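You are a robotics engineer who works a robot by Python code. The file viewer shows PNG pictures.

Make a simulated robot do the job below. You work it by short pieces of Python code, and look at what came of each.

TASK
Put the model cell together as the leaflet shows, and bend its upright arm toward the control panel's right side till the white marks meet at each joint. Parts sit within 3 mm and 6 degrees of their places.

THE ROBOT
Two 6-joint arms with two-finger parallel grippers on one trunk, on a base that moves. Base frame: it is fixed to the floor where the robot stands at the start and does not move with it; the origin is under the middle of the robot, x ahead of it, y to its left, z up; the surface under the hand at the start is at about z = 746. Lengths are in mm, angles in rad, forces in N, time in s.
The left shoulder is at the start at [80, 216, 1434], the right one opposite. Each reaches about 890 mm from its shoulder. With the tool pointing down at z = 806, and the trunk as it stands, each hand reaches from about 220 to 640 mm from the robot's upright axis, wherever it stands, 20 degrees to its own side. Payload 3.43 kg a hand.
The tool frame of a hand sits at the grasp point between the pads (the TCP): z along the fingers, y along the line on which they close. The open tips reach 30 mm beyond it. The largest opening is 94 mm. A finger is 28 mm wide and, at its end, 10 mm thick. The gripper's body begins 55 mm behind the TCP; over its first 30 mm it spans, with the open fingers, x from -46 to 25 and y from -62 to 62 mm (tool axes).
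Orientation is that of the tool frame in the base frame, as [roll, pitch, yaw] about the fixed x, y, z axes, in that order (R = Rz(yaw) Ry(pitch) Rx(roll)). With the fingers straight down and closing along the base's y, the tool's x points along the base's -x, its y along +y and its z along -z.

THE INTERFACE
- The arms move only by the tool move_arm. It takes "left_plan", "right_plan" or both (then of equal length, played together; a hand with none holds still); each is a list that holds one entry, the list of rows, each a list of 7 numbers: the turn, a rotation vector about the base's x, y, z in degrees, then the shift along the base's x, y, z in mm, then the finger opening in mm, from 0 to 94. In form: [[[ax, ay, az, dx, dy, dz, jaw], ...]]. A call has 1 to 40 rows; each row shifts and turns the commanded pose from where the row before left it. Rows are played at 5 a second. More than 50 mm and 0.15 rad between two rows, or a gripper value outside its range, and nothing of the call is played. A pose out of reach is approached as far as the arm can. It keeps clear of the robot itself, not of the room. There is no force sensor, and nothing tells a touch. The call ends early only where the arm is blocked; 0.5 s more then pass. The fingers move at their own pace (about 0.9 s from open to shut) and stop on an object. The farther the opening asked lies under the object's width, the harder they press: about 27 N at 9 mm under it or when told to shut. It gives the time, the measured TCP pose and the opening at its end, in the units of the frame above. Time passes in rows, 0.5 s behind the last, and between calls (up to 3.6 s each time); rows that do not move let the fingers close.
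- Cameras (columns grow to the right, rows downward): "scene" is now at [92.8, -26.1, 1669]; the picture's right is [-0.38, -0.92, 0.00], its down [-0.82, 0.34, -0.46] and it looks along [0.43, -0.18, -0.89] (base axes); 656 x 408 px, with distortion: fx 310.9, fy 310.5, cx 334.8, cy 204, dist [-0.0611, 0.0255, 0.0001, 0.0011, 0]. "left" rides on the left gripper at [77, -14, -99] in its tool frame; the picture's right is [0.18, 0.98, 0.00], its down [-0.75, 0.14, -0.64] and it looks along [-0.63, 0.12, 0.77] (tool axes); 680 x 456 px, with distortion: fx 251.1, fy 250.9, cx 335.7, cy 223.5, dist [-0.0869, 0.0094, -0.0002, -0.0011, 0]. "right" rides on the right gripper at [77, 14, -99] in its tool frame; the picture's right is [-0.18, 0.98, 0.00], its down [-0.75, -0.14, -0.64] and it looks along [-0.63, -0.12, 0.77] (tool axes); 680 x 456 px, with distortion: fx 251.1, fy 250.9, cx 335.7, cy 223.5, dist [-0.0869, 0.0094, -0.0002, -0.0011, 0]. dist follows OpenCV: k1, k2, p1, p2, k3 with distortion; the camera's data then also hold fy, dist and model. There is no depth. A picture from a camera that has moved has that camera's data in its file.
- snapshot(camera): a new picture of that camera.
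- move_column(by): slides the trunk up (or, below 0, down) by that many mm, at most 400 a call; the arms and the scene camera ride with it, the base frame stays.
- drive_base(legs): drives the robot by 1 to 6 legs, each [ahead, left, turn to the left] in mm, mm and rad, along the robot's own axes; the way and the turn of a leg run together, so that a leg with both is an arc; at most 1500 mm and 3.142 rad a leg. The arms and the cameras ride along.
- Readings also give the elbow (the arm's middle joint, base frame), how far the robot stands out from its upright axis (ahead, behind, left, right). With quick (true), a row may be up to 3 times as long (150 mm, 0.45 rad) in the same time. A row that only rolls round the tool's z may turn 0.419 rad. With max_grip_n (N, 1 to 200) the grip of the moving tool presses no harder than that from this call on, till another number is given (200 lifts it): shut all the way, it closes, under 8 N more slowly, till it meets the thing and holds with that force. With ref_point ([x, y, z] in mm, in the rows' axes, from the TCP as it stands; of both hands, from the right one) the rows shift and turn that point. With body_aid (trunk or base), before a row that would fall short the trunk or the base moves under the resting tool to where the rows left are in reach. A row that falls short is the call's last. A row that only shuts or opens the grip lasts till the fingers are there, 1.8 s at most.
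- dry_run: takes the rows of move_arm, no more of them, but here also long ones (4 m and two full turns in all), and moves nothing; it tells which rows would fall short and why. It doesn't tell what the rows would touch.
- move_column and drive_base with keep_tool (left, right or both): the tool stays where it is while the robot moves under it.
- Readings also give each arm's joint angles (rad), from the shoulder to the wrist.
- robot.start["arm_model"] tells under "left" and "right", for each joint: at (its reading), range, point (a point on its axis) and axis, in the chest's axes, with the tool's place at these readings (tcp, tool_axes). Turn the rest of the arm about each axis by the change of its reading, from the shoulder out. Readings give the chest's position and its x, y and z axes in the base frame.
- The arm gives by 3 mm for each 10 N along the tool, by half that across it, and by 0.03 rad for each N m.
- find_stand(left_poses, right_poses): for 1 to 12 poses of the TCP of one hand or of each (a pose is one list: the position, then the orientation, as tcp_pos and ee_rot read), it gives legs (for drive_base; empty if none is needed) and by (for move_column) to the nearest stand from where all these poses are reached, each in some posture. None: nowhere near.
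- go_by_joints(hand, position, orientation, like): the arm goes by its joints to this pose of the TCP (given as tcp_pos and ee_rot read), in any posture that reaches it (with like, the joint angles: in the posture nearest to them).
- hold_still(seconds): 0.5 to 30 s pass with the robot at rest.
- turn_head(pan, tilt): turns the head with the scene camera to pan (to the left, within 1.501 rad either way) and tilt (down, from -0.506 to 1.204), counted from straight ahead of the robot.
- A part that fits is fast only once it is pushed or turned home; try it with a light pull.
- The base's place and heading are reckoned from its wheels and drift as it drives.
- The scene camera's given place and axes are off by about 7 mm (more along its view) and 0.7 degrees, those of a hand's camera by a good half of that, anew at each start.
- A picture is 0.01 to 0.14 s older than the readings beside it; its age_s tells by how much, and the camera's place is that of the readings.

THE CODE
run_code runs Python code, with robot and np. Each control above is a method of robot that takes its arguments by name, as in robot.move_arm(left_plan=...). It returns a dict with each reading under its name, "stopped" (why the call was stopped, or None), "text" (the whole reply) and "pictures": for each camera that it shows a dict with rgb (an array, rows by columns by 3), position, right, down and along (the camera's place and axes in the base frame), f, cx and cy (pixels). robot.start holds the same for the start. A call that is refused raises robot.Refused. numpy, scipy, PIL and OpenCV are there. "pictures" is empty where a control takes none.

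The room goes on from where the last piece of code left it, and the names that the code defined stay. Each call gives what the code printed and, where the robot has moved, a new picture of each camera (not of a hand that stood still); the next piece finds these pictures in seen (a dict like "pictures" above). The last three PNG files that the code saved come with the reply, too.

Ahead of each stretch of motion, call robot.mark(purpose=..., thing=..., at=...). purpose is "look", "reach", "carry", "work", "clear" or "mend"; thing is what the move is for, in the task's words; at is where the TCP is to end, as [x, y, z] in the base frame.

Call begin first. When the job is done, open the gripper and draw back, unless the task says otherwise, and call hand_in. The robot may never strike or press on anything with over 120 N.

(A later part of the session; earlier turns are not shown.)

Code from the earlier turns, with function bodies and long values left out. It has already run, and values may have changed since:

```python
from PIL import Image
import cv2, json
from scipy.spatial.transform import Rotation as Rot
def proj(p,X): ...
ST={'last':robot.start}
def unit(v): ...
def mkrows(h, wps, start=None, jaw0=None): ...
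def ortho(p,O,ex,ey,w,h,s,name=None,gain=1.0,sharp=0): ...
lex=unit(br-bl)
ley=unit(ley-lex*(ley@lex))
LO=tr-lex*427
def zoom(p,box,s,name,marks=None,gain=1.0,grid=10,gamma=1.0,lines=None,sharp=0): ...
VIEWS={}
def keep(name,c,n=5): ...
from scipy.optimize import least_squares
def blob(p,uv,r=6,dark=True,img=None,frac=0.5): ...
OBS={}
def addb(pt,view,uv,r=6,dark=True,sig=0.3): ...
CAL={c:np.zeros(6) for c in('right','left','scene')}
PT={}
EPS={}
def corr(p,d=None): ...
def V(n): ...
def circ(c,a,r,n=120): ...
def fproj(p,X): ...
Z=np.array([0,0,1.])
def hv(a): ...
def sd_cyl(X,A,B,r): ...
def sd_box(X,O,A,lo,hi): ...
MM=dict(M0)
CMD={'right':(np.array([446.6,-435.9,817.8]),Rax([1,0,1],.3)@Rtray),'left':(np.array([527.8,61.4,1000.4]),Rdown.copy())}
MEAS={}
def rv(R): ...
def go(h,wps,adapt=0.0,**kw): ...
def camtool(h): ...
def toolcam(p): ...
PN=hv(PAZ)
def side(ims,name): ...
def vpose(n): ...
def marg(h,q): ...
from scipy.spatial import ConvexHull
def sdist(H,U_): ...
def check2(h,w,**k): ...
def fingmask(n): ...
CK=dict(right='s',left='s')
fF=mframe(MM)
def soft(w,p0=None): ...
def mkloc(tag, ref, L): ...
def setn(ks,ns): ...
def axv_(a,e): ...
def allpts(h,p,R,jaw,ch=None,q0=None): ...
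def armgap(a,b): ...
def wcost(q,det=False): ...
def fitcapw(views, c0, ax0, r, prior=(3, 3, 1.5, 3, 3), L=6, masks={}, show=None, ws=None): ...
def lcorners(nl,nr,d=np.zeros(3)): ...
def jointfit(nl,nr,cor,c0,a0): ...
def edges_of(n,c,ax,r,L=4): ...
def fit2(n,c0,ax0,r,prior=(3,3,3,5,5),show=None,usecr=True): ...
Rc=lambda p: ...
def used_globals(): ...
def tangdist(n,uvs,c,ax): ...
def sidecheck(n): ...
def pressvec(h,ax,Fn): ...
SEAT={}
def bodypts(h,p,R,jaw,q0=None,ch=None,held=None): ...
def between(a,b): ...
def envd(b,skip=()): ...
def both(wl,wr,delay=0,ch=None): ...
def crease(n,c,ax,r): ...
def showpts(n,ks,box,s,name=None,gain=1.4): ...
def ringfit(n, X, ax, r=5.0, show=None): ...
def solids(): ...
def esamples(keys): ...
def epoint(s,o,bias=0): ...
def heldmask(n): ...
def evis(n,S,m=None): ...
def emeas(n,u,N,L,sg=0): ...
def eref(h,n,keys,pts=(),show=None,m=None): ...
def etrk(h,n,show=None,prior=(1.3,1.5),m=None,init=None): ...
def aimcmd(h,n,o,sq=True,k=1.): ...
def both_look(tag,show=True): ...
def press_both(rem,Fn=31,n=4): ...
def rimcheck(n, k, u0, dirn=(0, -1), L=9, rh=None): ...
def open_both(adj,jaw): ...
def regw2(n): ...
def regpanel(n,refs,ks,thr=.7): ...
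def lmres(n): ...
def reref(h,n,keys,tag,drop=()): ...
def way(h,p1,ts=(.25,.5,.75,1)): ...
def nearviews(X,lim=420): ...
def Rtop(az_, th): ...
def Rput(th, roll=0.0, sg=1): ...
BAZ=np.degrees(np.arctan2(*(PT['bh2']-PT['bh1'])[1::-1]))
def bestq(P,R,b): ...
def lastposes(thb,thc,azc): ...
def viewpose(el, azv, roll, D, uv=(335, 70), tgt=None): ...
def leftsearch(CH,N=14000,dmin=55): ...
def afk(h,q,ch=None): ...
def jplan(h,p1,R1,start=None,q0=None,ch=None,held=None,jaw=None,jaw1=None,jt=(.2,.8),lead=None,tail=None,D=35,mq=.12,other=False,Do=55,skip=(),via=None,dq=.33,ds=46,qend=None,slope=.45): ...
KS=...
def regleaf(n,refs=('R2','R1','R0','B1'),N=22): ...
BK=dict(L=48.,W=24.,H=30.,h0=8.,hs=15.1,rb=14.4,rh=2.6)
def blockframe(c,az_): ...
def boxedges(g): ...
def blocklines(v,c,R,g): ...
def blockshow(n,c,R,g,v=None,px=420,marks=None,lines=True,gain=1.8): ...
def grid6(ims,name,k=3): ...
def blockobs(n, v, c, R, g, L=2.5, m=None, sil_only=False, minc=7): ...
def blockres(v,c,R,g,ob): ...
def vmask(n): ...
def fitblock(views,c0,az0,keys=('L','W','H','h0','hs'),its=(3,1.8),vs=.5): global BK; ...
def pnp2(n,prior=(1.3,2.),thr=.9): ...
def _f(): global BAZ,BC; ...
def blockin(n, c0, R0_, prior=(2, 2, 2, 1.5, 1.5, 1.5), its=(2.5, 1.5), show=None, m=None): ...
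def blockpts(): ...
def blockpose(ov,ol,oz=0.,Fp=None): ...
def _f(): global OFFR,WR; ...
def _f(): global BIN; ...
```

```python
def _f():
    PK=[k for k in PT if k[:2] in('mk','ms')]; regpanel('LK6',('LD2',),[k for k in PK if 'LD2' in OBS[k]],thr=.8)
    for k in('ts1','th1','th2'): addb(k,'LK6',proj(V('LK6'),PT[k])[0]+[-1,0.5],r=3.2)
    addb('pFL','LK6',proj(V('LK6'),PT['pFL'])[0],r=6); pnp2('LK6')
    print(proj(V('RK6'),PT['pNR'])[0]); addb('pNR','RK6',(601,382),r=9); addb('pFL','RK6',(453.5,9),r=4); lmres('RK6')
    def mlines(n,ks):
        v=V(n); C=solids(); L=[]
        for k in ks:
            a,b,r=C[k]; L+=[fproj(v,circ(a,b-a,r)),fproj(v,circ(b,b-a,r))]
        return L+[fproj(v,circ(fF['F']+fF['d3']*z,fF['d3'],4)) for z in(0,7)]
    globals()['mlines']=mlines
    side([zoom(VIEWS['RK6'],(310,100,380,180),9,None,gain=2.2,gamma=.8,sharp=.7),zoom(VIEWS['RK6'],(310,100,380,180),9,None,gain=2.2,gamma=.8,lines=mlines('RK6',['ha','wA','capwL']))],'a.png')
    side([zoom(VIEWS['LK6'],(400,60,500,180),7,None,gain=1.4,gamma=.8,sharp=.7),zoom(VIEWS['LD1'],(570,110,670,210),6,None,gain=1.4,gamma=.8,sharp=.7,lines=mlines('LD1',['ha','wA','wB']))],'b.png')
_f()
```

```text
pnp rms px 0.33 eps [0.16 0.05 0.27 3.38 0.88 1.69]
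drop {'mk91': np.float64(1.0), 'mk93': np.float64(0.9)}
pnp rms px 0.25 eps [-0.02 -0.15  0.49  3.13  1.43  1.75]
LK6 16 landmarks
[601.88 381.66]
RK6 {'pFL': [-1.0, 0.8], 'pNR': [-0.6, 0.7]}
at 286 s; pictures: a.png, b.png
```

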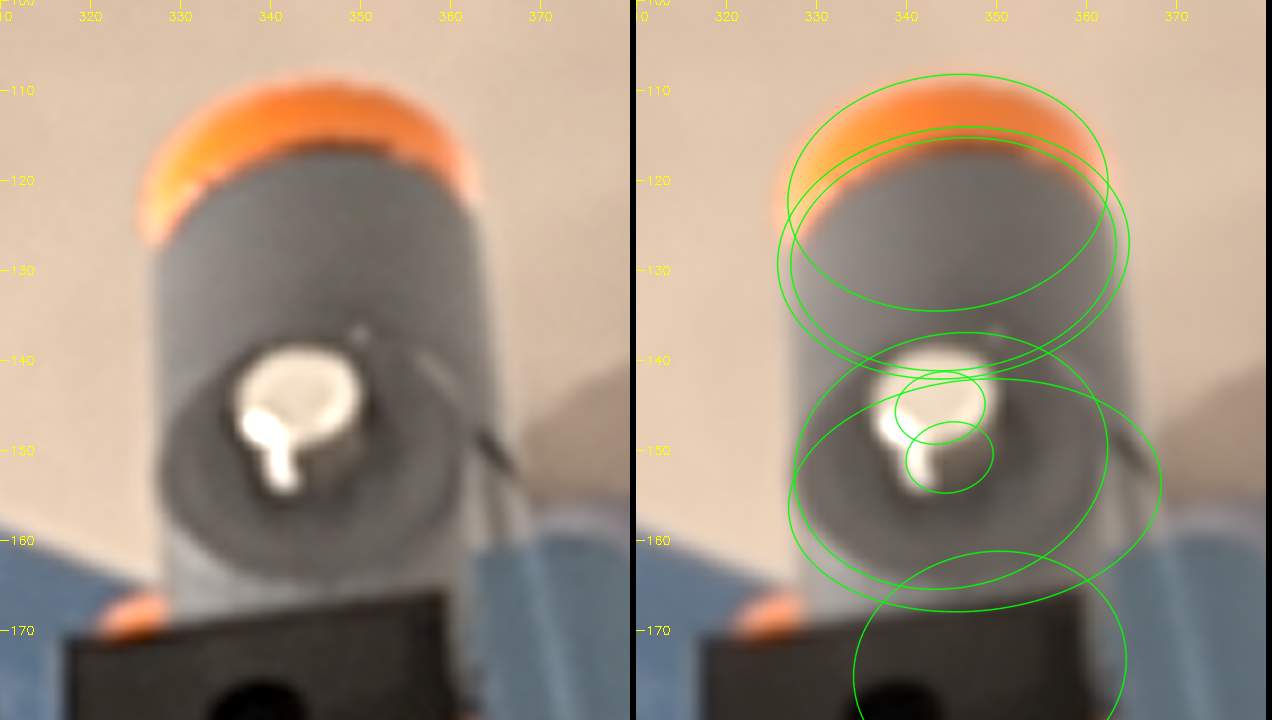

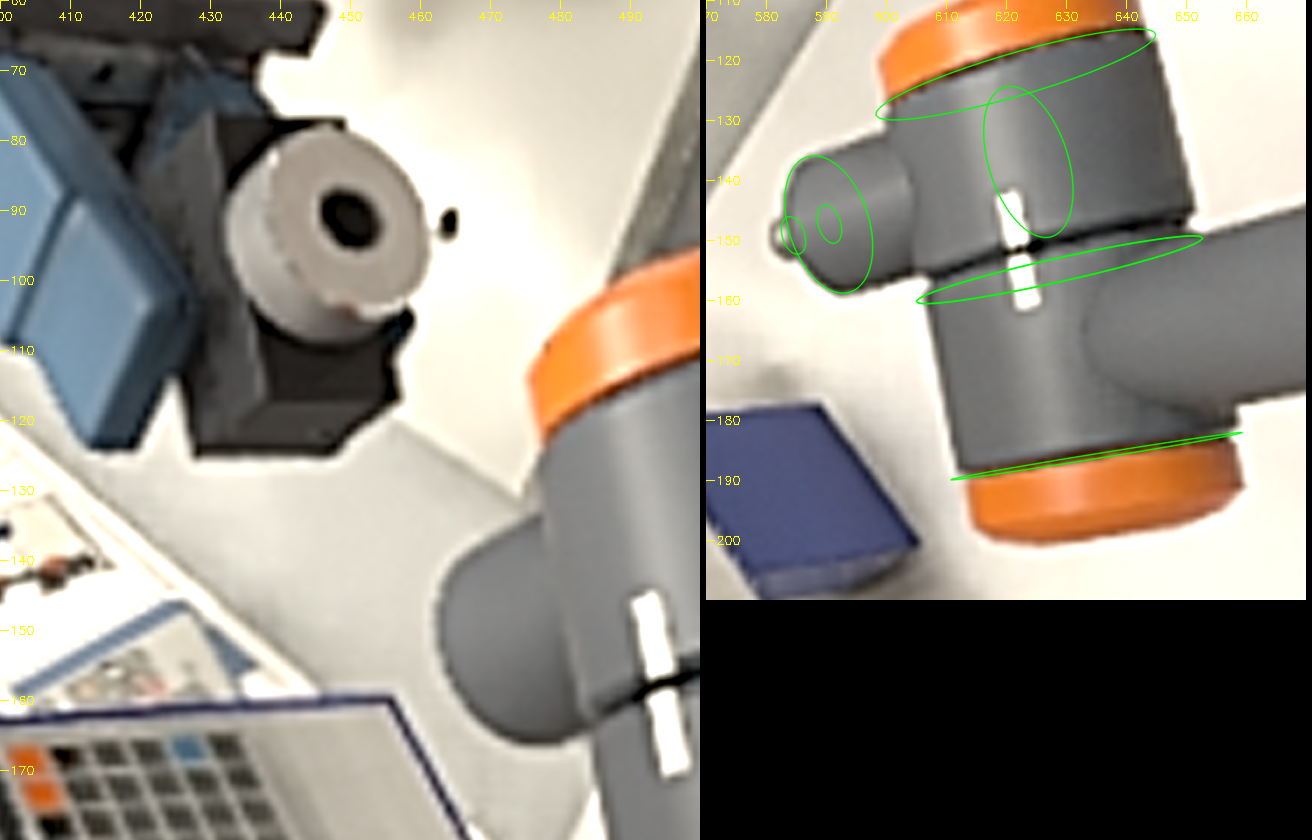

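```python
def cyledges(n,v,a,b,r,ends=(0,1),sides=True,L=2.,m=None,occ=None,ncirc=48,minc=6,arc=None):
    # edge points on a cylinder's silhouette and end circles, as (sample, pixel, normal)
    ax=unit(b-a); Ln=np.linalg.norm(b-a); S=[]; o=v['position']; out=[]
    if sides:
        for t in np.arange(1.2,Ln-.8,1.6):
            for sg in(1,-1): S.append(('s',t/Ln,sg))
    for e in ends:
        for X in circ(np.zeros(3),ax,1,ncirc)[:-1]: S.append(('c',e,X))
    for s in S:
        X,T,nn=cylpt(s,a,b,r,o)
        if s[0]=='c':
            face=(o-X)@(ax*(1 if s[1] else -1))>0
            if not face and (o-X)@nn<0: continue
        if occ is not None:
            P=X+unit(o-X)*np.arange(1.5,120,1.5)[:,None]
            if min(f(P).min() for f in occ)<-.25: continue
        u,u2=fproj(v,np.array([X,X+T*.3])); t=unit(u2-u); N=np.array([t[1],-t[0]])
        if u.min()<6 or u[0]>673 or (m and not all(m(u+N*q) for q in(-2.5,2.5))): continue
        e=emeas(n,u,N,L)
        if e is not None and e[2]>minc: out.append((s,u+N*e[0],N))
    return out
def cylpt(s,a,b,r,o):
    ax=unit(b-a)
    if s[0]=='c':
        x=unit(s[2]-ax*(s[2]@ax)); return (b if s[1] else a)+x*r,np.cross(ax,x),x
    return epoint(('s','',a+(b-a)*s[1],ax,r,s[2]),o)
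def cylres(v,a,b,r,ob):
    if not ob: return np.zeros(0)
    X=np.array([cylpt(s,a,b,r,v['position'])[0] for s,u,N in ob]); return ((fproj(v,X)-np.array([o[1] for o in ob]))*np.array([o[2] for o in ob])).sum(1)
def blockmask(n):
    tc_=toolcam(VIEWS[n]); P=fproj(tc_,blockpts()); H=P[ConvexHull(P).vertices]; m=fingmask(n); return lambda u:m(u) and sdist(H,u[None])[0]>1.5
FL=dict(rH=14.3,rp=5.5,Lp=8.)
def _f():
    global FP,BIN
    d3,l=fF['d3'],fF['l']; C=solids(); F0=fF['F']; views=['LD1','LK6','RK6','LW4']; occ=[(lambda P,c=C[k]:sd_cyl(P,*c)) for k in('wA','wB','fo','capwR','capwL')]
    sil=lambda n,ob:ob
    x=np.r_[0,0,0,FL['rH'],FL['rp'],FL['Lp'],np.zeros(6*len(views)),0,0,0]; E0={n:EPS.get(n,np.zeros(6)).copy() for n in views}
    vv=lambda x,i,n:corr(VIEWS[n],CAL[VIEWS[n]['cam']]+E0[n]+x[6+6*i:12+6*i])
    uh=blob(VIEWS['LK6'],(450.2,91.2),7); print('hole in the left picture',uh)
    for L in(2.5,1.5,1.2):
        Fp=F0+x[:3]; ob={}
        for i,n in enumerate(views):
            v=vv(x,i,n); m=blockmask(n) if n=='RK6' else heldmask(n); oc=occ+[lambda P:sd_cyl(P,Fp-d3*30,Fp,x[3])]
            ob[n,'link']=cyledges(n,v,Fp-d3*13,Fp,x[3],ends=(1,),L=L,m=m,occ=oc+[lambda P:sd_cyl(P,Fp,Fp+d3*x[5],x[4])])
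            ob[n,'peg']=cyledges(n,v,Fp,Fp+d3*x[5],x[4],ends=(1,),sides=False,L=L,m=m,occ=oc,ncirc=30) if n in('RK6','LD1') else []
            for k in('wA','wB','capwL','capwR'): ob[n,k]=cyledges(n,v,*C[k],ends=(),L=L,m=m,occ=oc) if n!='LW4' or k[0]=='w' else []
        LMs={n:[(PT[k],OBS[k][n][0]) for k in OBS if n in OBS[k] and k in PT and len(OBS[k])>1] for n in views}
        def res(x,sp=False):
            Fp=F0+x[:3]; r=[]
            for i,n in enumerate(views):
                v=vv(x,i,n); r+=[cylres(v,Fp-d3*13,Fp,x[3],ob[n,'link'])/.5,cylres(v,Fp,Fp+d3*x[5],x[4],ob[n,'peg'])/.4]+[cylres(v,C[k][0],C[k][1],C[k][2]-(.9 if k[0]=='w' else 0),ob[n,k])/1.2 for k in('wA','wB','capwL','capwR')]
                r+=[(fproj(v,np.array([a for a,b in LMs[n]]))-np.array([b for a,b in LMs[n]])).ravel()/(.35*max(1,np.sqrt(len(LMs[n])/8))),(E0[n]+x[6+6*i:12+6*i])/np.repeat([1.3,2.],3)]
            vR=vv(x,2,'RK6'); M_,t_=camtool('right'); Rt=Rc(vR)@M_.T; p=vR['position']-Rt@t_; hole=p+Rt@(BIN[0]+x[-3:]); e=proj(vv(x,1,'LK6'),hole)[0]-uh
            if sp: return e,hole
            los=unit(BIN[0]-t_); r+=[e/.25,x[:3]/1.,[(x[-3:]@los)/1.],(x[-3:]-los*(x[-3:]@los))/.3]
            return np.concatenate(r)
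        if L==2.5: print('hole discrepancy at first',res(x,True))
        s=least_squares(res,x,loss='cauchy',f_scale=1.5,max_nfev=25); x=s.x
    B=np.array([d3,l,Z]); print('flange shift (v,l,z)',B@x[:3],'rH rp Lp',x[3:6],'foot shift in tool',x[-3:],res(x,True),{k:len(o) for k,o in ob.items() if k[1] in('link','peg')})
    for i,n in enumerate(views): EPS[n]=E0[n]+x[6+6*i:12+6*i]; print(n,EPS[n])
    FP=F0+x[:3]; FL.update(rH=x[3],rp=x[4],Lp=x[5]); BIN=(BIN[0]+x[-3:],BIN[1]); ims=[]
    for n in views:
        u=proj(V(n),FP)[0]; ims.append(zoom(VIEWS[n],(u[0]-30,u[1]-30,u[0]+30,u[1]+30),10,None,gain=2 if n=='RK6' else 1.4,gamma=.8,marks=[o[1] for k in('link','peg') for o in ob[n,k]],lines=[fproj(V(n),circ(FP,d3,x[3])),fproj(V(n),circ(FP+d3*x[5],d3,x[4]))])[:598,:598])
    grid6(ims,'a.png',2)
_f()
```

```text
hole in the left picture [449.93  91.29]
hole discrepancy at first (array([-0.07, -0.57]), array([ 514.93, -250.21,  923.34]))
flange shift (v,l,z) [0.51 0.2  0.13] rH rp Lp [14.24  5.2   8.55] foot shift in tool [-0.04  0.05  0.22] (array([-0.04, -0.08]), array([ 515.57, -250.21,  923.  ])) {('LD1', 'link'): 37, ('LD1', 'peg'): 15, ('LK6', 'link'): 32, ('LK6', 'peg'): 0, ('RK6', 'link'): 38, ('RK6', 'peg'): 30, ('LW4', 'link'): 30, ('LW4', 'peg'): 0}
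LD1 [ 1.16 -1.28  1.2   0.83  1.41  0.59]
LK6 [ 0.41 -0.14  0.74  3.04  0.93  1.56]
RK6 [ 0.16 -0.27 -0.38  1.56  0.26  0.14]
LW4 [ 0.95  0.34 -0.09 -0.15 -0.24  6.03]
at 286 s; pictures: a.png
```

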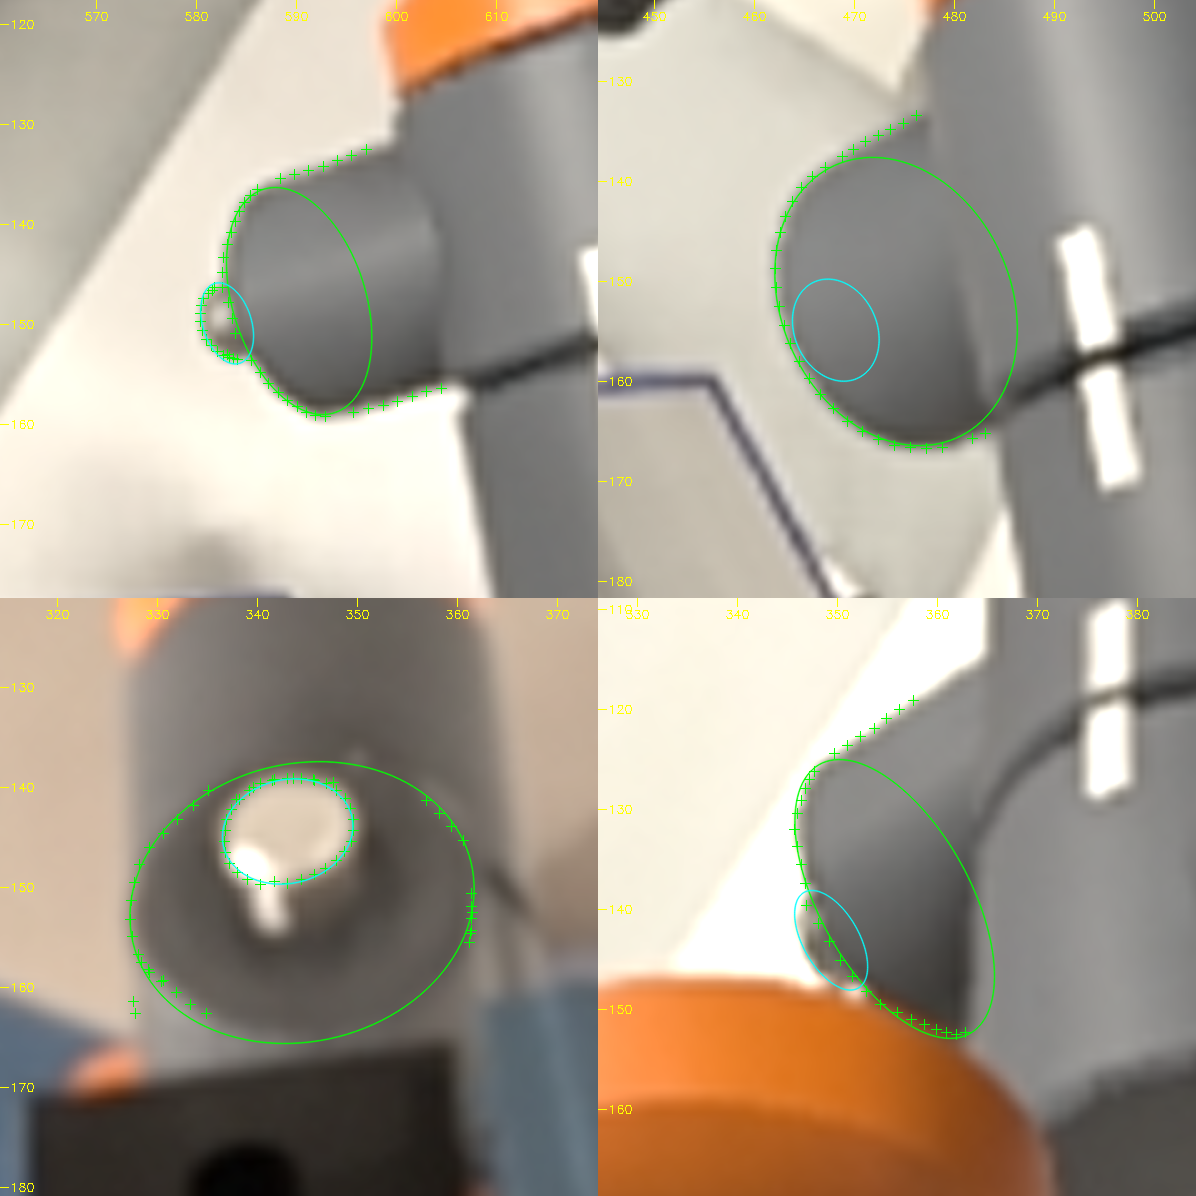

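```python
def blockworld(n):
    p,R=vpose(n); return p+R@BIN[0],R@BIN[1]
def handocc(n):
    # the right hand's fingers as boxes, for hiding edge samples in the left picture
    p,R=vpose(n); g=VIEWS[n]['st']['right_finger_gap']/2
    return [(lambda P,s=s:sd_box((P-p)@R*[1,s,1],np.zeros(3),np.eye(3),(-15,g+s*1.2-.5,-50),(15,g+s*1.2+15,31))) for s in(1,-1)]
def leftblock(nl,nr,free=(1.2,1.2,1.2,.4,.4,.4),dims=False,show=None,hole=False):
    global BK
    c0,R0_=blockworld(nr); v=V(nl); C=solids(); d3=fF['d3']
    occ0=[(lambda P,c=C[k]:sd_cyl(P,*c)) for k in('wA','wB','fo','capwR','capwL')]+[lambda P:sd_cyl(P,FP-d3*30,FP,FL['rH'])]+handocc(nr)
    x=np.r_[np.zeros(6),BK['rb'],BK['h0']]; un=lambda x:(c0+x[:3],Rot.from_rotvec(np.radians(x[3:6])).as_matrix()@R0_)
    for L in(2.2,1.4):
        c,R=un(x); g={**BK,'rb':x[6],'h0':x[7]}; obox=lambda P:sd_box(P,c,R.T,(-g['L']/2,-g['W']/2,g['h0']),(g['L']/2,g['W']/2,g['H'])); odisc=lambda P:sd_cyl(P,c,c+R[:,2]*g['h0'],g['rb'])
        od=cyledges(nl,v,c,c+R[:,2]*x[7],x[6],ends=(0,1),L=L,occ=occ0+[obox,odisc],minc=10); oe,_=blockobs(nl,v,c,R,g,L=L,minc=10); E=boxedges(g); keep_=[]
        for o in oe:
            X=c+R@(E[o[0]][0]+(E[o[0]][1]-E[o[0]][0])*o[1]); P=X+unit(v['position']-X)*np.arange(1.5,120,1.5)[:,None]
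            if min(f(P).min() for f in occ0+[odisc])>1.: keep_.append(o)
        uh=blob(VIEWS[nl],proj(v,c)[0],7) if hole else None
        def res(x):
            c,R=un(x); g={**BK,'rb':x[6],'h0':x[7]}
            return np.r_[cylres(v,c,c+R[:,2]*x[7],x[6],od)/.45,blockres(v,c,R,g,(keep_,[])),(proj(v,c)[0]-uh)/.15 if hole else [],x[:6]/free,(x[6:]-[BK['rb'],BK['h0']])/(1. if dims else .001)]
        s=least_squares(res,x,loss='cauchy',f_scale=1.3); x=s.x
    if dims: BK.update(rb=float(x[6]),h0=float(x[7]))
    c,R=un(x); B=np.array([-d3,fF['l'],Z]); print(nl,len(od),len(keep_),'edges; left view moves the foot by (in,l,z)',B@x[:3],'turn',B@x[3:6],'dims',x[6:],'| foot - flange',B@(c-FP))
    if show is not None: show.append(blockshow(nl,c,R,BK,px=600,marks=[o[1] for o in od]+[o[2] for o in keep_],gain=1.3))
    return B@(c-FP)
def boffs(n):
    c,R=blockworld(n); B=np.array([-fF['d3'],fF['l'],Z]); p,_=vpose(n); Rb=np.array([fF['l'],np.cross(fF['d3'],fF['l']),fF['d3']]).T
    print('foot - flange (in,l,z)',B@(c-FP),'turn about (in,l,z)',B@rv(R@Rb.T),'cmd-true',B@(CMD['right'][0]-p)); return B@(c-FP)
def baim(n,ov,ol=0,oz=0,sq=True):
    p,Rt=vpose(n); pc,Rc_0=CMD['right']; p1,R1=blockpose(ov,ol,oz,FP)
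    if not sq: p1=p1+R1@BIN[0]-Rt@BIN[0]; R1=Rt
    return p1+(pc-p),R1@Rt.T@Rc_0
_heldmask0=heldmask
def heldmask(n):
    return blockmask(n) if VIEWS[n]['cam']=='right' and CK.get('right')=='block' else _heldmask0(n)
def _f():
    global WR
    CK['right']='block'; sh=[]; boffs('RK6'); leftblock('LK6','RK6',dims=True,show=sh,hole=True); side(sh,'b.png'); sh=[]
    src=[k for k in OBS if 'LK6' in OBS[k] and k in PT and k in('mk03','mk05','mk23','mk55','mk73','mk95','pFL')]
    kl=mkloc('lk6_','LK6',[(OBS[k]['LK6'][0],PT[k]) for k in src]); setn(kl,[Z if k=='pFL' else PN for k in src]); eref('left','LK6',['wA','wB','fo','eA','eB','capwL','capwR','capeL'],kl,show=sh)
    kr=mkloc('rk6_','RK6',[(OBS['pNR']['RK6'][0],PT['pNR'])]); setn(kr,[Z]); eref('right','RK6',['wA','capwL','sA','sB','capsL','capsR','base'],kr,show=sh); Image.fromarray(np.vstack(sh)).save('a.png')
    p1,R1=baim('RK6',12.5); p0,R0_=CMD['right']; WR=[(p0+(p1-p0)*t,R1,None,50) for t in(.22,.5,.76,.93,1)]; check2('right',WR,held=blockpts())
_f()
```

```text
foot - flange (in,l,z) [-14.72 -70.8    1.41] turn about (in,l,z) [ 0.36 -0.35  0.35] cmd-true [ 4.11  3.47 -3.31]
LK6 71 32 edges; left view moves the foot by (in,l,z) [-0.48 -0.32 -0.12] turn [-0.06 -0.12 -0.21] dims [14.96  9.12] | foot - flange [-15.2  -71.12   1.28]
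LK6 287 edge samples
RK6 175 edge samples
5 rows; max dq/row 0.04; limit margin 0.10; q end [ 0.05  0.29 -0.    1.54  1.61 -1.58 -2.9 ] 
  near: [((1.6, 2), ('held', 'fpeg')), ((8.9, 4), ('held', 'ha')), ((16.3, 3), ('finger', 'fpeg')), ((23.5, 4), ('held', 'wB')), ((23.7, 4), ('finger', 'ha')), ((23.9, 4), ('held', 'wA'))]
  margin 0.1 joint 6 row 4
at 286 s; pictures: b.png, a.png
```

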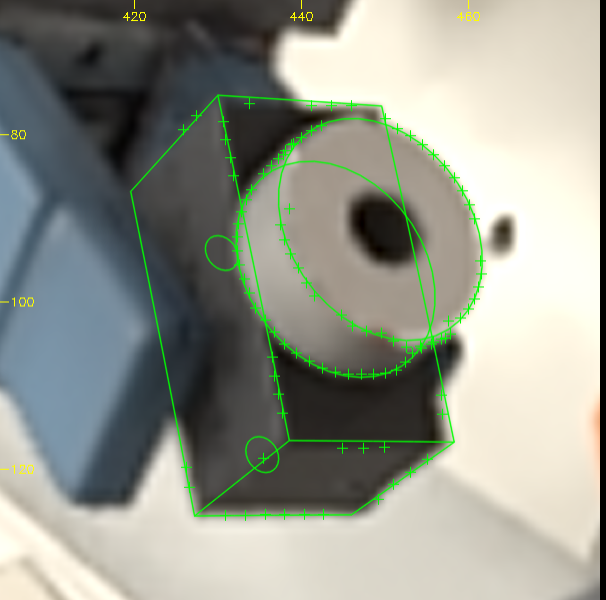

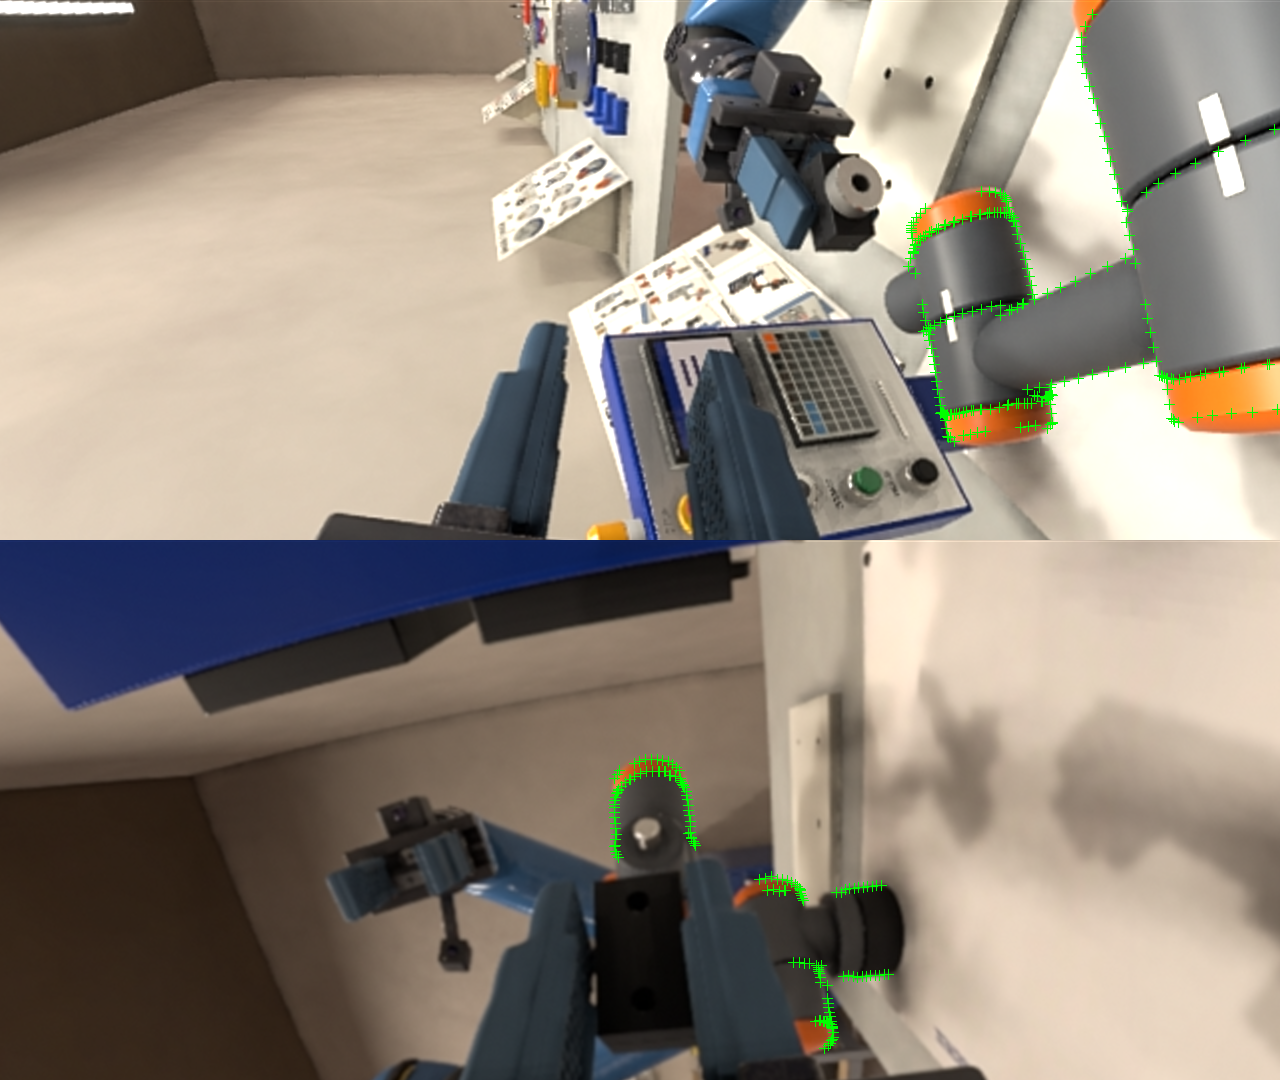

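```python
def blook(tag,show=True,hole=False):
    sh=[]; keep('R'+tag,'right',6); keep('L'+tag,'left',6); etrk('left','L'+tag)
    try: etrk('right','R'+tag,show=sh)
    except Exception as e: print('right tracking failed',e)
    d=boffs('R'+tag); s2=[]; d2=leftblock('L'+tag,'R'+tag,show=s2,hole=hole)
    if show:
        if sh: Image.fromarray(sh[0]).save('a.png')
        u=proj(V('L'+tag),FP)[0]; side(s2+[zoom(VIEWS['L'+tag],(u[0]-55,u[1]-38,u[0]+30,u[1]+42),7.5,None,gain=1.3,gamma=.8,sharp=.6)],'b.png')
    return d,d2
def _f():
    p1,R1=baim('RK6',13.5); p0,R0_=CMD['right']; go('right',[(p0+(p1-p0)*t,R1,None,50) for t in(.22,.5,.76,.93,1)]); blook('K7')
_f()
```

```text
right at [ 585.29 -246.47  922.63] err [-0.45 -3.9   2.46] rot err [-0.22  0.03  0.24] gap 29.4 q [0.063, 0.298, 0.0, 1.534, 1.607, -1.593, -2.899] t 287.5 chest z 1205.4
no lk6_1 0.5518181
no lk6_3 0.6265172
no lk6_5 0.73290443
LK7 278 edges, median |r| 0.08 px; 1 points [ 0.1 -0.2] eps [ 0.47 -0.24  0.72  3.13  0.58  1.29]
RK7 34 edges, median |r| 0.11 px; 0 points [] eps [ 0.63  2.46 -0.41  0.61  0.4  -0.33]
foot - flange (in,l,z) [-12.07  -0.75  -0.49] turn about (in,l,z) [-0.23  0.15 -0.15] cmd-true [ 2.64  4.35 -2.57]
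LK7 59 38 edges; left view moves the foot by (in,l,z) [-1.03  0.66  0.51] turn [ 0.75 -2.65 -0.13] dims [14.96  9.12] | foot - flange [-13.1   -0.1    0.03]
at 287 s; pictures: scene, right, a.png, b.png
```

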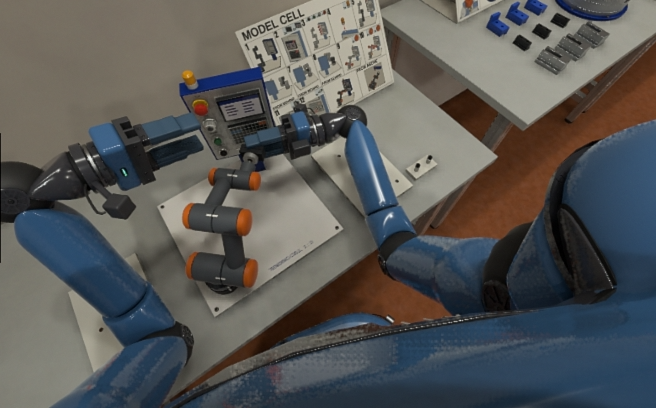

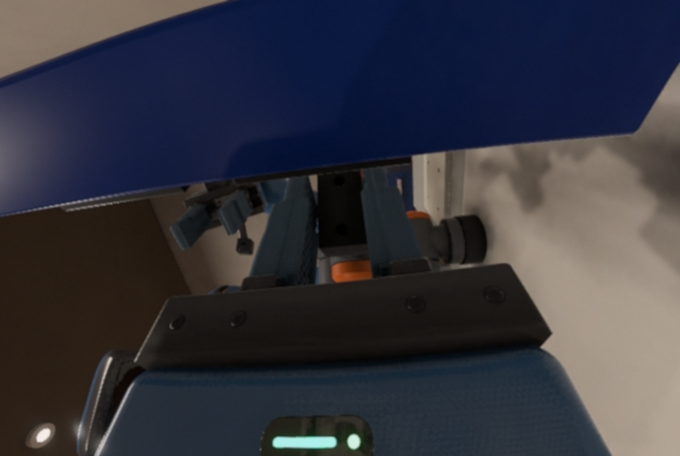

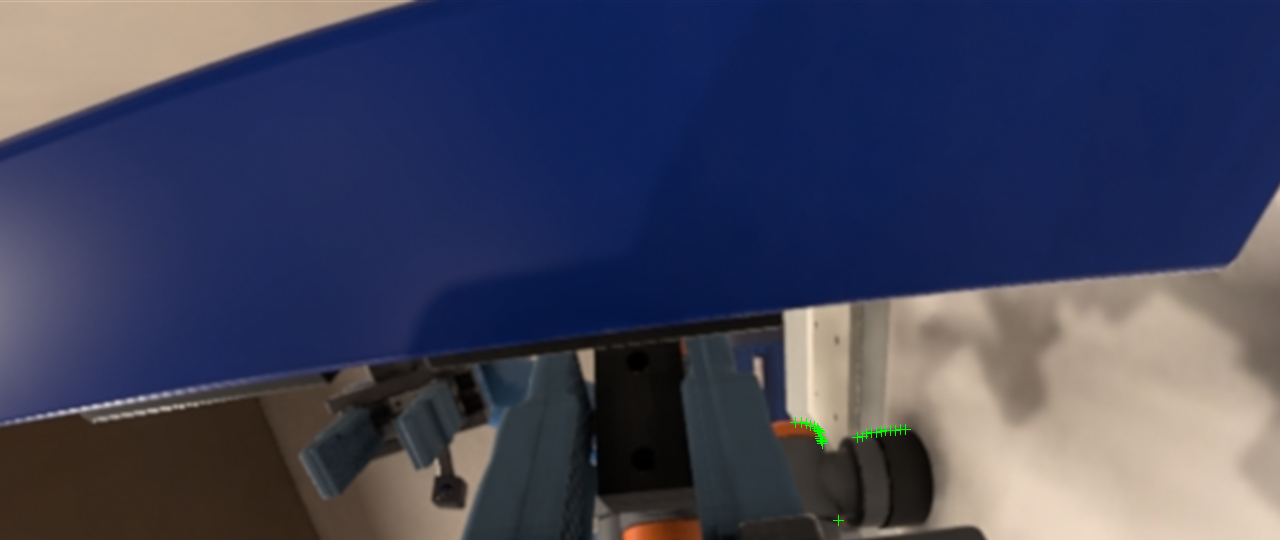

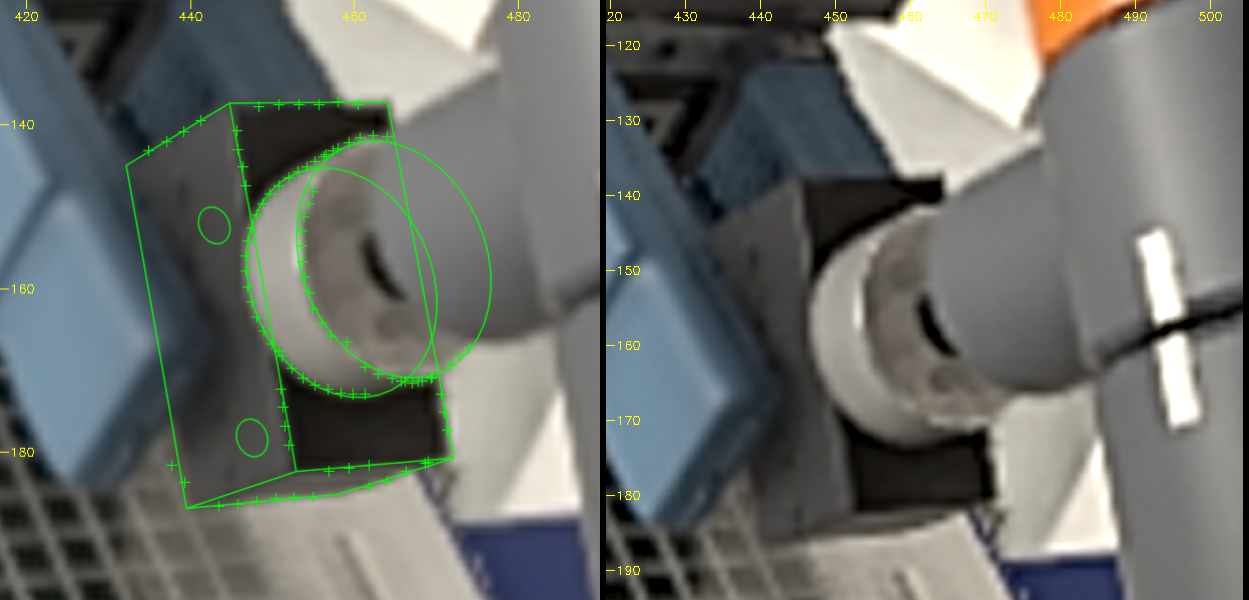

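```python
def _f():
    leftblock('LK7','RK7',free=(1.2,1.2,1.2,.05,.05,.05)); leftblock('LK6','RK6',free=(1.2,1.2,1.2,.05,.05,.05),hole=True)
    side([zoom(VIEWS['RK7'],(300,225,390,290),7,None,gain=2.2,gamma=.8,sharp=.5),zoom(VIEWS['RK7'],(300,225,390,290),7,None,gain=2.2,gamma=.8,lines=mlines('RK7',['wB','capwR'])[:4])],'a.png')
    print(MEAS['right'],vpose('RK7')[0])
_f()
```

```text
LK7 56 39 edges; left view moves the foot by (in,l,z) [-1.02  0.52  0.54] turn [-0.   -0.01 -0.  ] dims [14.96  9.12] | foot - flange [-13.09  -0.24   0.05]
LK6 69 32 edges; left view moves the foot by (in,l,z) [-0.53 -0.38 -0.14] turn [-0. -0. -0.] dims [14.96  9.12] | foot - flange [-15.25 -71.18   1.26]
{'cam': array([ 586.1 , -246.35,  923.2 ]), 'fk': array([ 585.27, -246.28,  922.31]), 'rd': array([ 583.7, -246.9,  921.8])} [ 583.81 -247.26  922.73]
at 287 s; pictures: a.png
```

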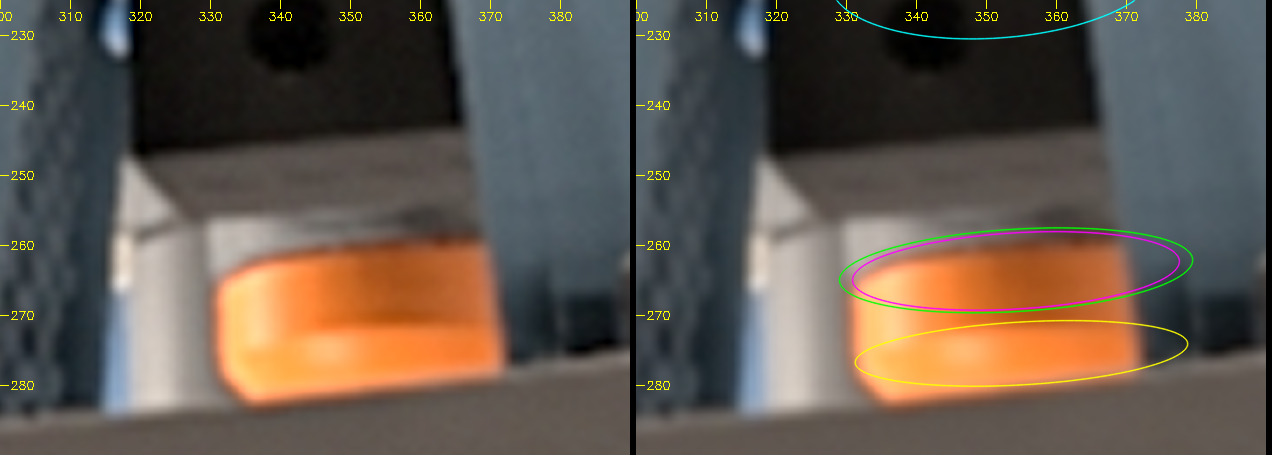

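```python
def _f():
    d3,l=fF['d3'],fF['l']; p0,R0_=CMD['right']; lat=Z*.3-l*.05
    robot.mark(purpose='work',thing='black tool block: press it onto the flange peg',at=[float(x) for x in p0-d3*13.5])
    go('right',[(p0+lat-d3*9*t,None,None,50) for t in(.25,.5,.75,1)]); blook('K8'); leftblock('LK8','RK8',free=(1.5,1.5,1.2,.05,.05,.05))
_f()
```

```text
right at [ 579.19 -238.96  922.94] err [-1.15 -3.59  2.54] rot err [-0.1   0.09  0.24] gap 29.4 q [0.054, 0.274, 0.0, 1.567, 1.606, -1.583, -2.889] t 288.6 chest z 1205.4
no lk6_1 0.6447831
LK8 276 edges, median |r| 0.07 px; 3 points [ 0.2 -0.1  3.7 -5.3  0.1  0. ] eps [ 0.53 -0.25  0.93  3.1   0.84  1.1 ]
RK8 47 edges, median |r| 0.13 px; 0 points [] eps [ 1.72 -1.31 -0.9  -3.27  0.56  0.16]
foot - flange (in,l,z) [-3.52  0.23 -1.27] turn about (in,l,z) [-0.27  0.3   0.1 ] cmd-true [ 3.15  3.13 -1.43]
LK8 55 39 edges; left view moves the foot by (in,l,z) [-0.57 -0.39  0.93] turn [ 2.09 -4.14 -0.06] dims [14.96  9.12] | foot - flange [-4.09 -0.16 -0.34]
LK8 55 38 edges; left view moves the foot by (in,l,z) [ 0.26 -0.35  1.51] turn [ 0.   -0.01  0.  ] dims [14.96  9.12] | foot - flange [-3.26 -0.12  0.24]
at 289 s; pictures: scene, right, a.png, b.png
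```

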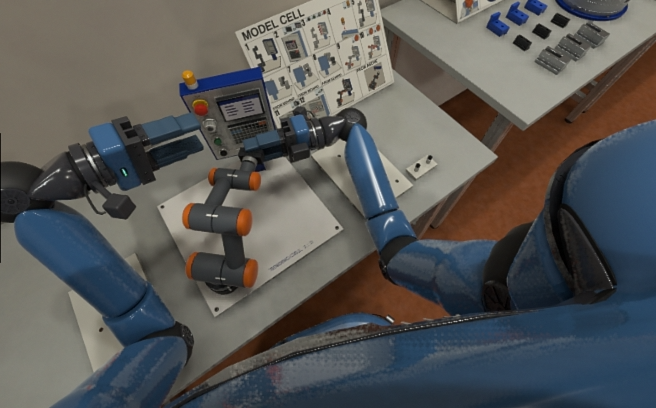

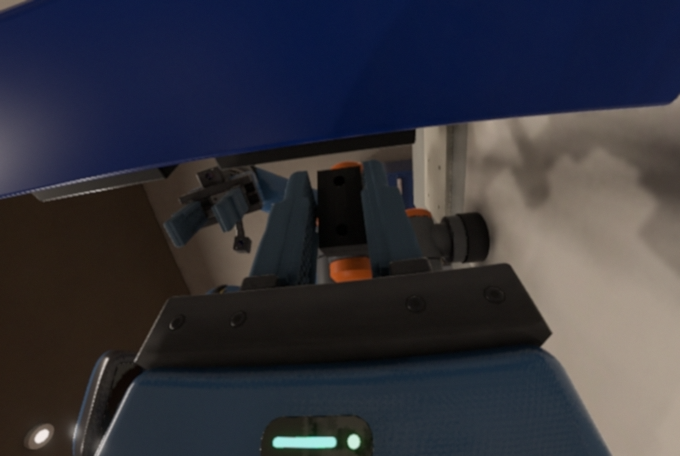

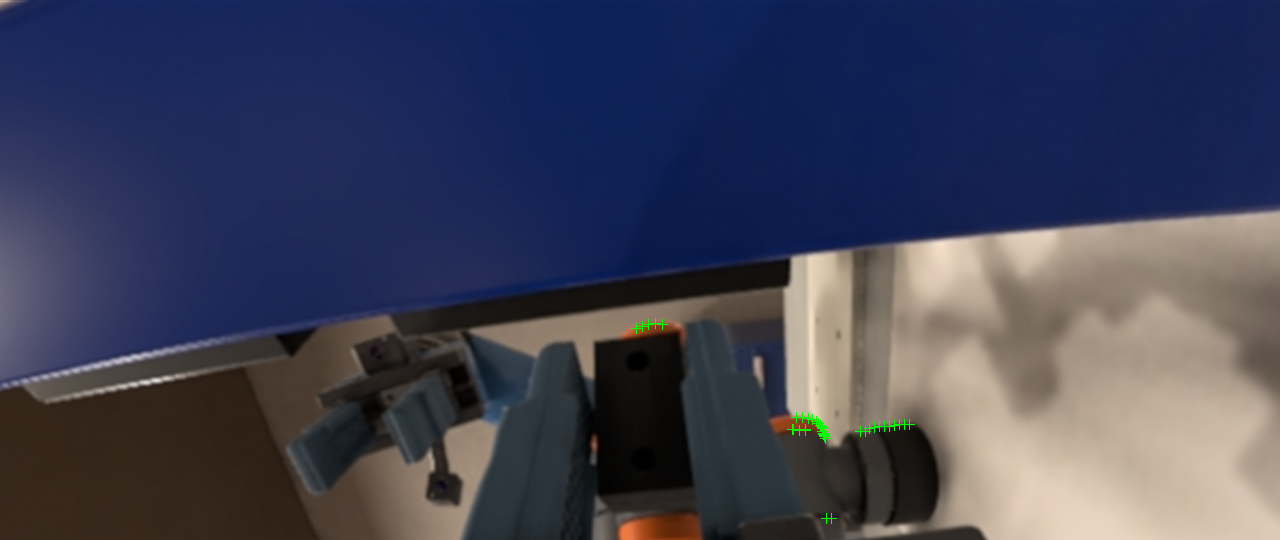

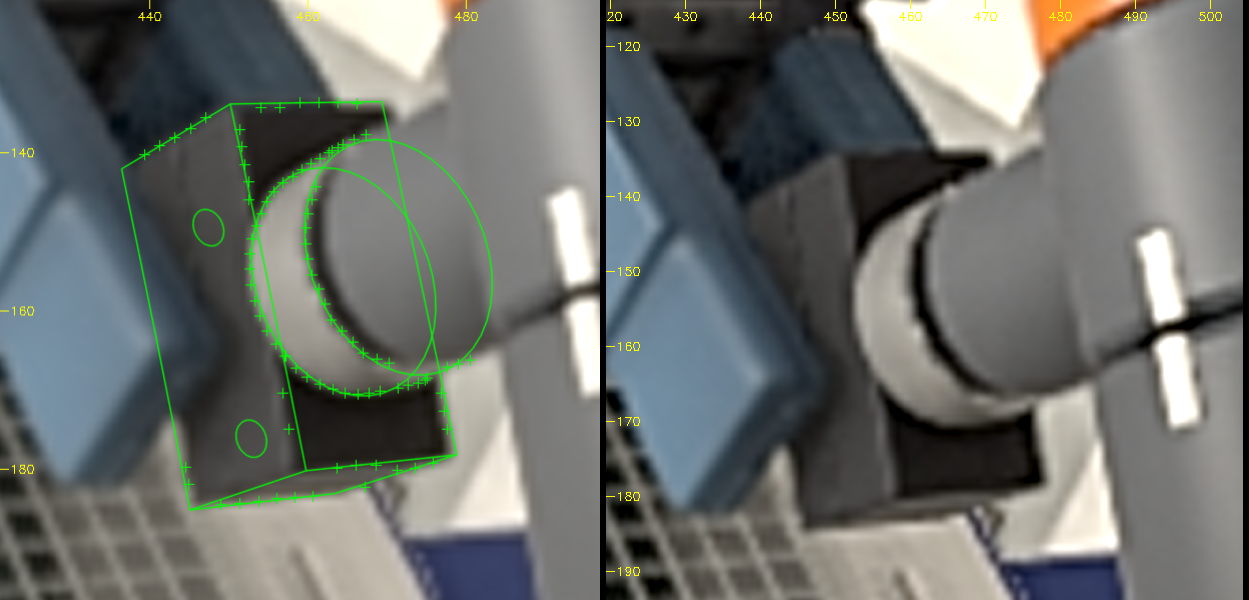

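```python
def _f():
    ax=-fF['d3']; p0,R0_=CMD['right']; s=p0+ax*3.7; SEAT['right']=s
    go('right',[(p0+(s-p0)*t,None,None,50) for t in(.5,1)]+[(s+pressvec('right',ax,30*t)+ax*1.*t,None,None,50) for t in(.34,.67,1)]); blook('K9'); leftblock('LK9','RK9',free=(1.5,1.5,1.2,.05,.05,.05)); blockin('RK9',*BIN,prior=(1,1,1,1,1,1),its=(3,1.5))
_f()
```

```text
right at [ 577.96 -236.97  921.72] err [  2.18 -10.82   1.32] rot err [-0.19  0.15 -0.07] gap 29.4 q [0.047, 0.26, 0.0, 1.59, 1.6, -1.574, -2.882] t 289.9 chest z 1205.7
LK9 261 edges, median |r| 0.11 px; 4 points [ 0.3 -0.2  0.4 -0.2  4.  -5.5  0.3 -0.1] eps [ 0.33 -1.17  0.99  0.11 -0.49  4.19]
RK9 45 edges, median |r| 0.13 px; 0 points [] eps [ 0.83  0.27  0.24 -4.67  0.48  0.29]
foot - flange (in,l,z) [-0.55  0.66 -1.24] turn about (in,l,z) [-0.17  0.28 -0.19] cmd-true [10.24  4.72 -1.5 ]
LK9 56 42 edges; left view moves the foot by (in,l,z) [-0.48 -0.75  0.95] turn [ 0.65 -1.51  0.24] dims [14.96  9.12] | foot - flange [-1.04 -0.09 -0.29]
LK9 56 40 edges; left view moves the foot by (in,l,z) [ 0.09 -0.64  1.31] turn [-0.   -0.01  0.01] dims [14.96  9.12] | foot - flange [-0.46  0.02  0.08]
RK9 57 edges; shift [ 0.41  0.14 -1.4  -0.21 -0.78  0.02] foot at [-31.17   1.86  31.89] holes [[338.7, 180.67], [341.59, 229.59]] median r 0.14
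at 290 s; pictures: scene, a.png, b.png
```

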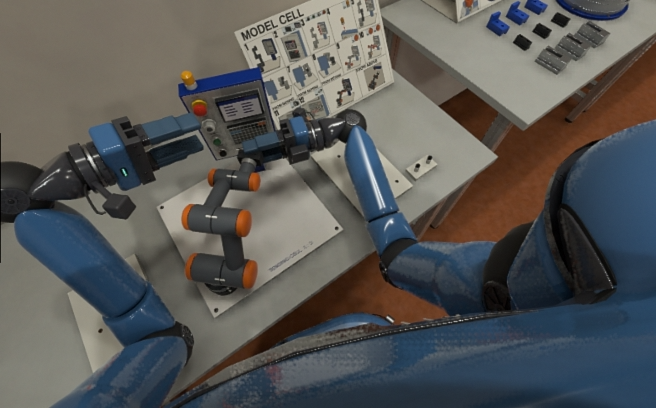

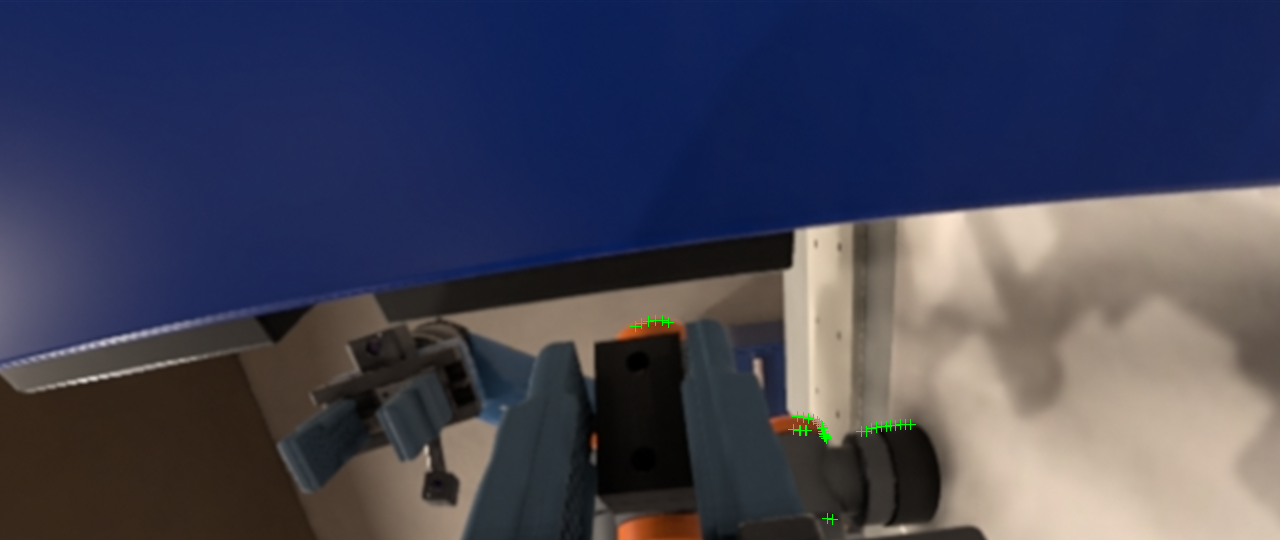

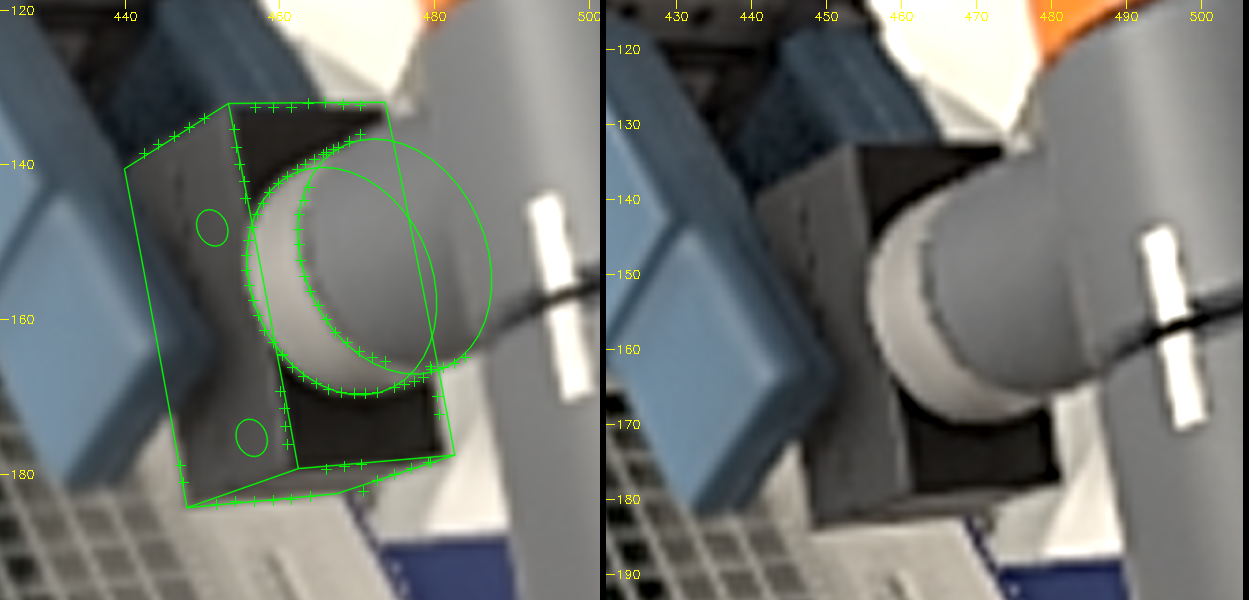

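```python
def _f():
    ax=-fF['d3']; s=SEAT['right']-ax*.4
    robot.mark(purpose='clear',thing='black tool block on the flange',at=[float(x) for x in s])
    go('right',[(s+pressvec('right',ax,19),None,None,50),(s+pressvec('right',ax,8),None,None,50),(s+pressvec('right',ax,5),None,44,50)])
    CK['right']='block'; blook('K10'); leftblock('LK10','RK10',free=(1.5,1.5,1.2,.05,.05,.05))
_f()
```

```text
right at [ 576.58 -234.64  922.6 ] err [-1.51 -2.83  2.22] rot err [-0.2   0.18  0.66] gap 44.3 q [0.049, 0.267, 0.0, 1.578, 1.604, -1.587, -2.883] t 291.2 chest z 1206.3
no lk6_1 0.5692557
LK10 262 edges, median |r| 0.12 px; 3 points [ 0.8 -0.5  4.4 -5.8  0.7 -0.4] eps [ 0.39 -0.28 -0.2  -0.43 -3.81  0.53]
RK10 24 edges, median |r| 0.14 px; 0 points [] eps [ 0.41 -0.03 -0.85 -0.2   0.29  1.33]
foot - flange (in,l,z) [ 0.95 -0.12 -0.21] turn about (in,l,z) [-0.07  0.28  0.31] cmd-true [ 2.93  3.62 -2.57]
LK10 56 46 edges; left view moves the foot by (in,l,z) [-0.82  0.44  0.88] turn [ 0.09 -0.79 -0.  ] dims [14.96  9.12] | foot - flange [0.13 0.33 0.67]
LK10 56 46 edges; left view moves the foot by (in,l,z) [-0.41  0.52  1.26] turn [-0.   -0.01 -0.  ] dims [14.96  9.12] | foot - flange [0.54 0.4  1.05]
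at 291 s; pictures: scene, right, a.png, b.png
```

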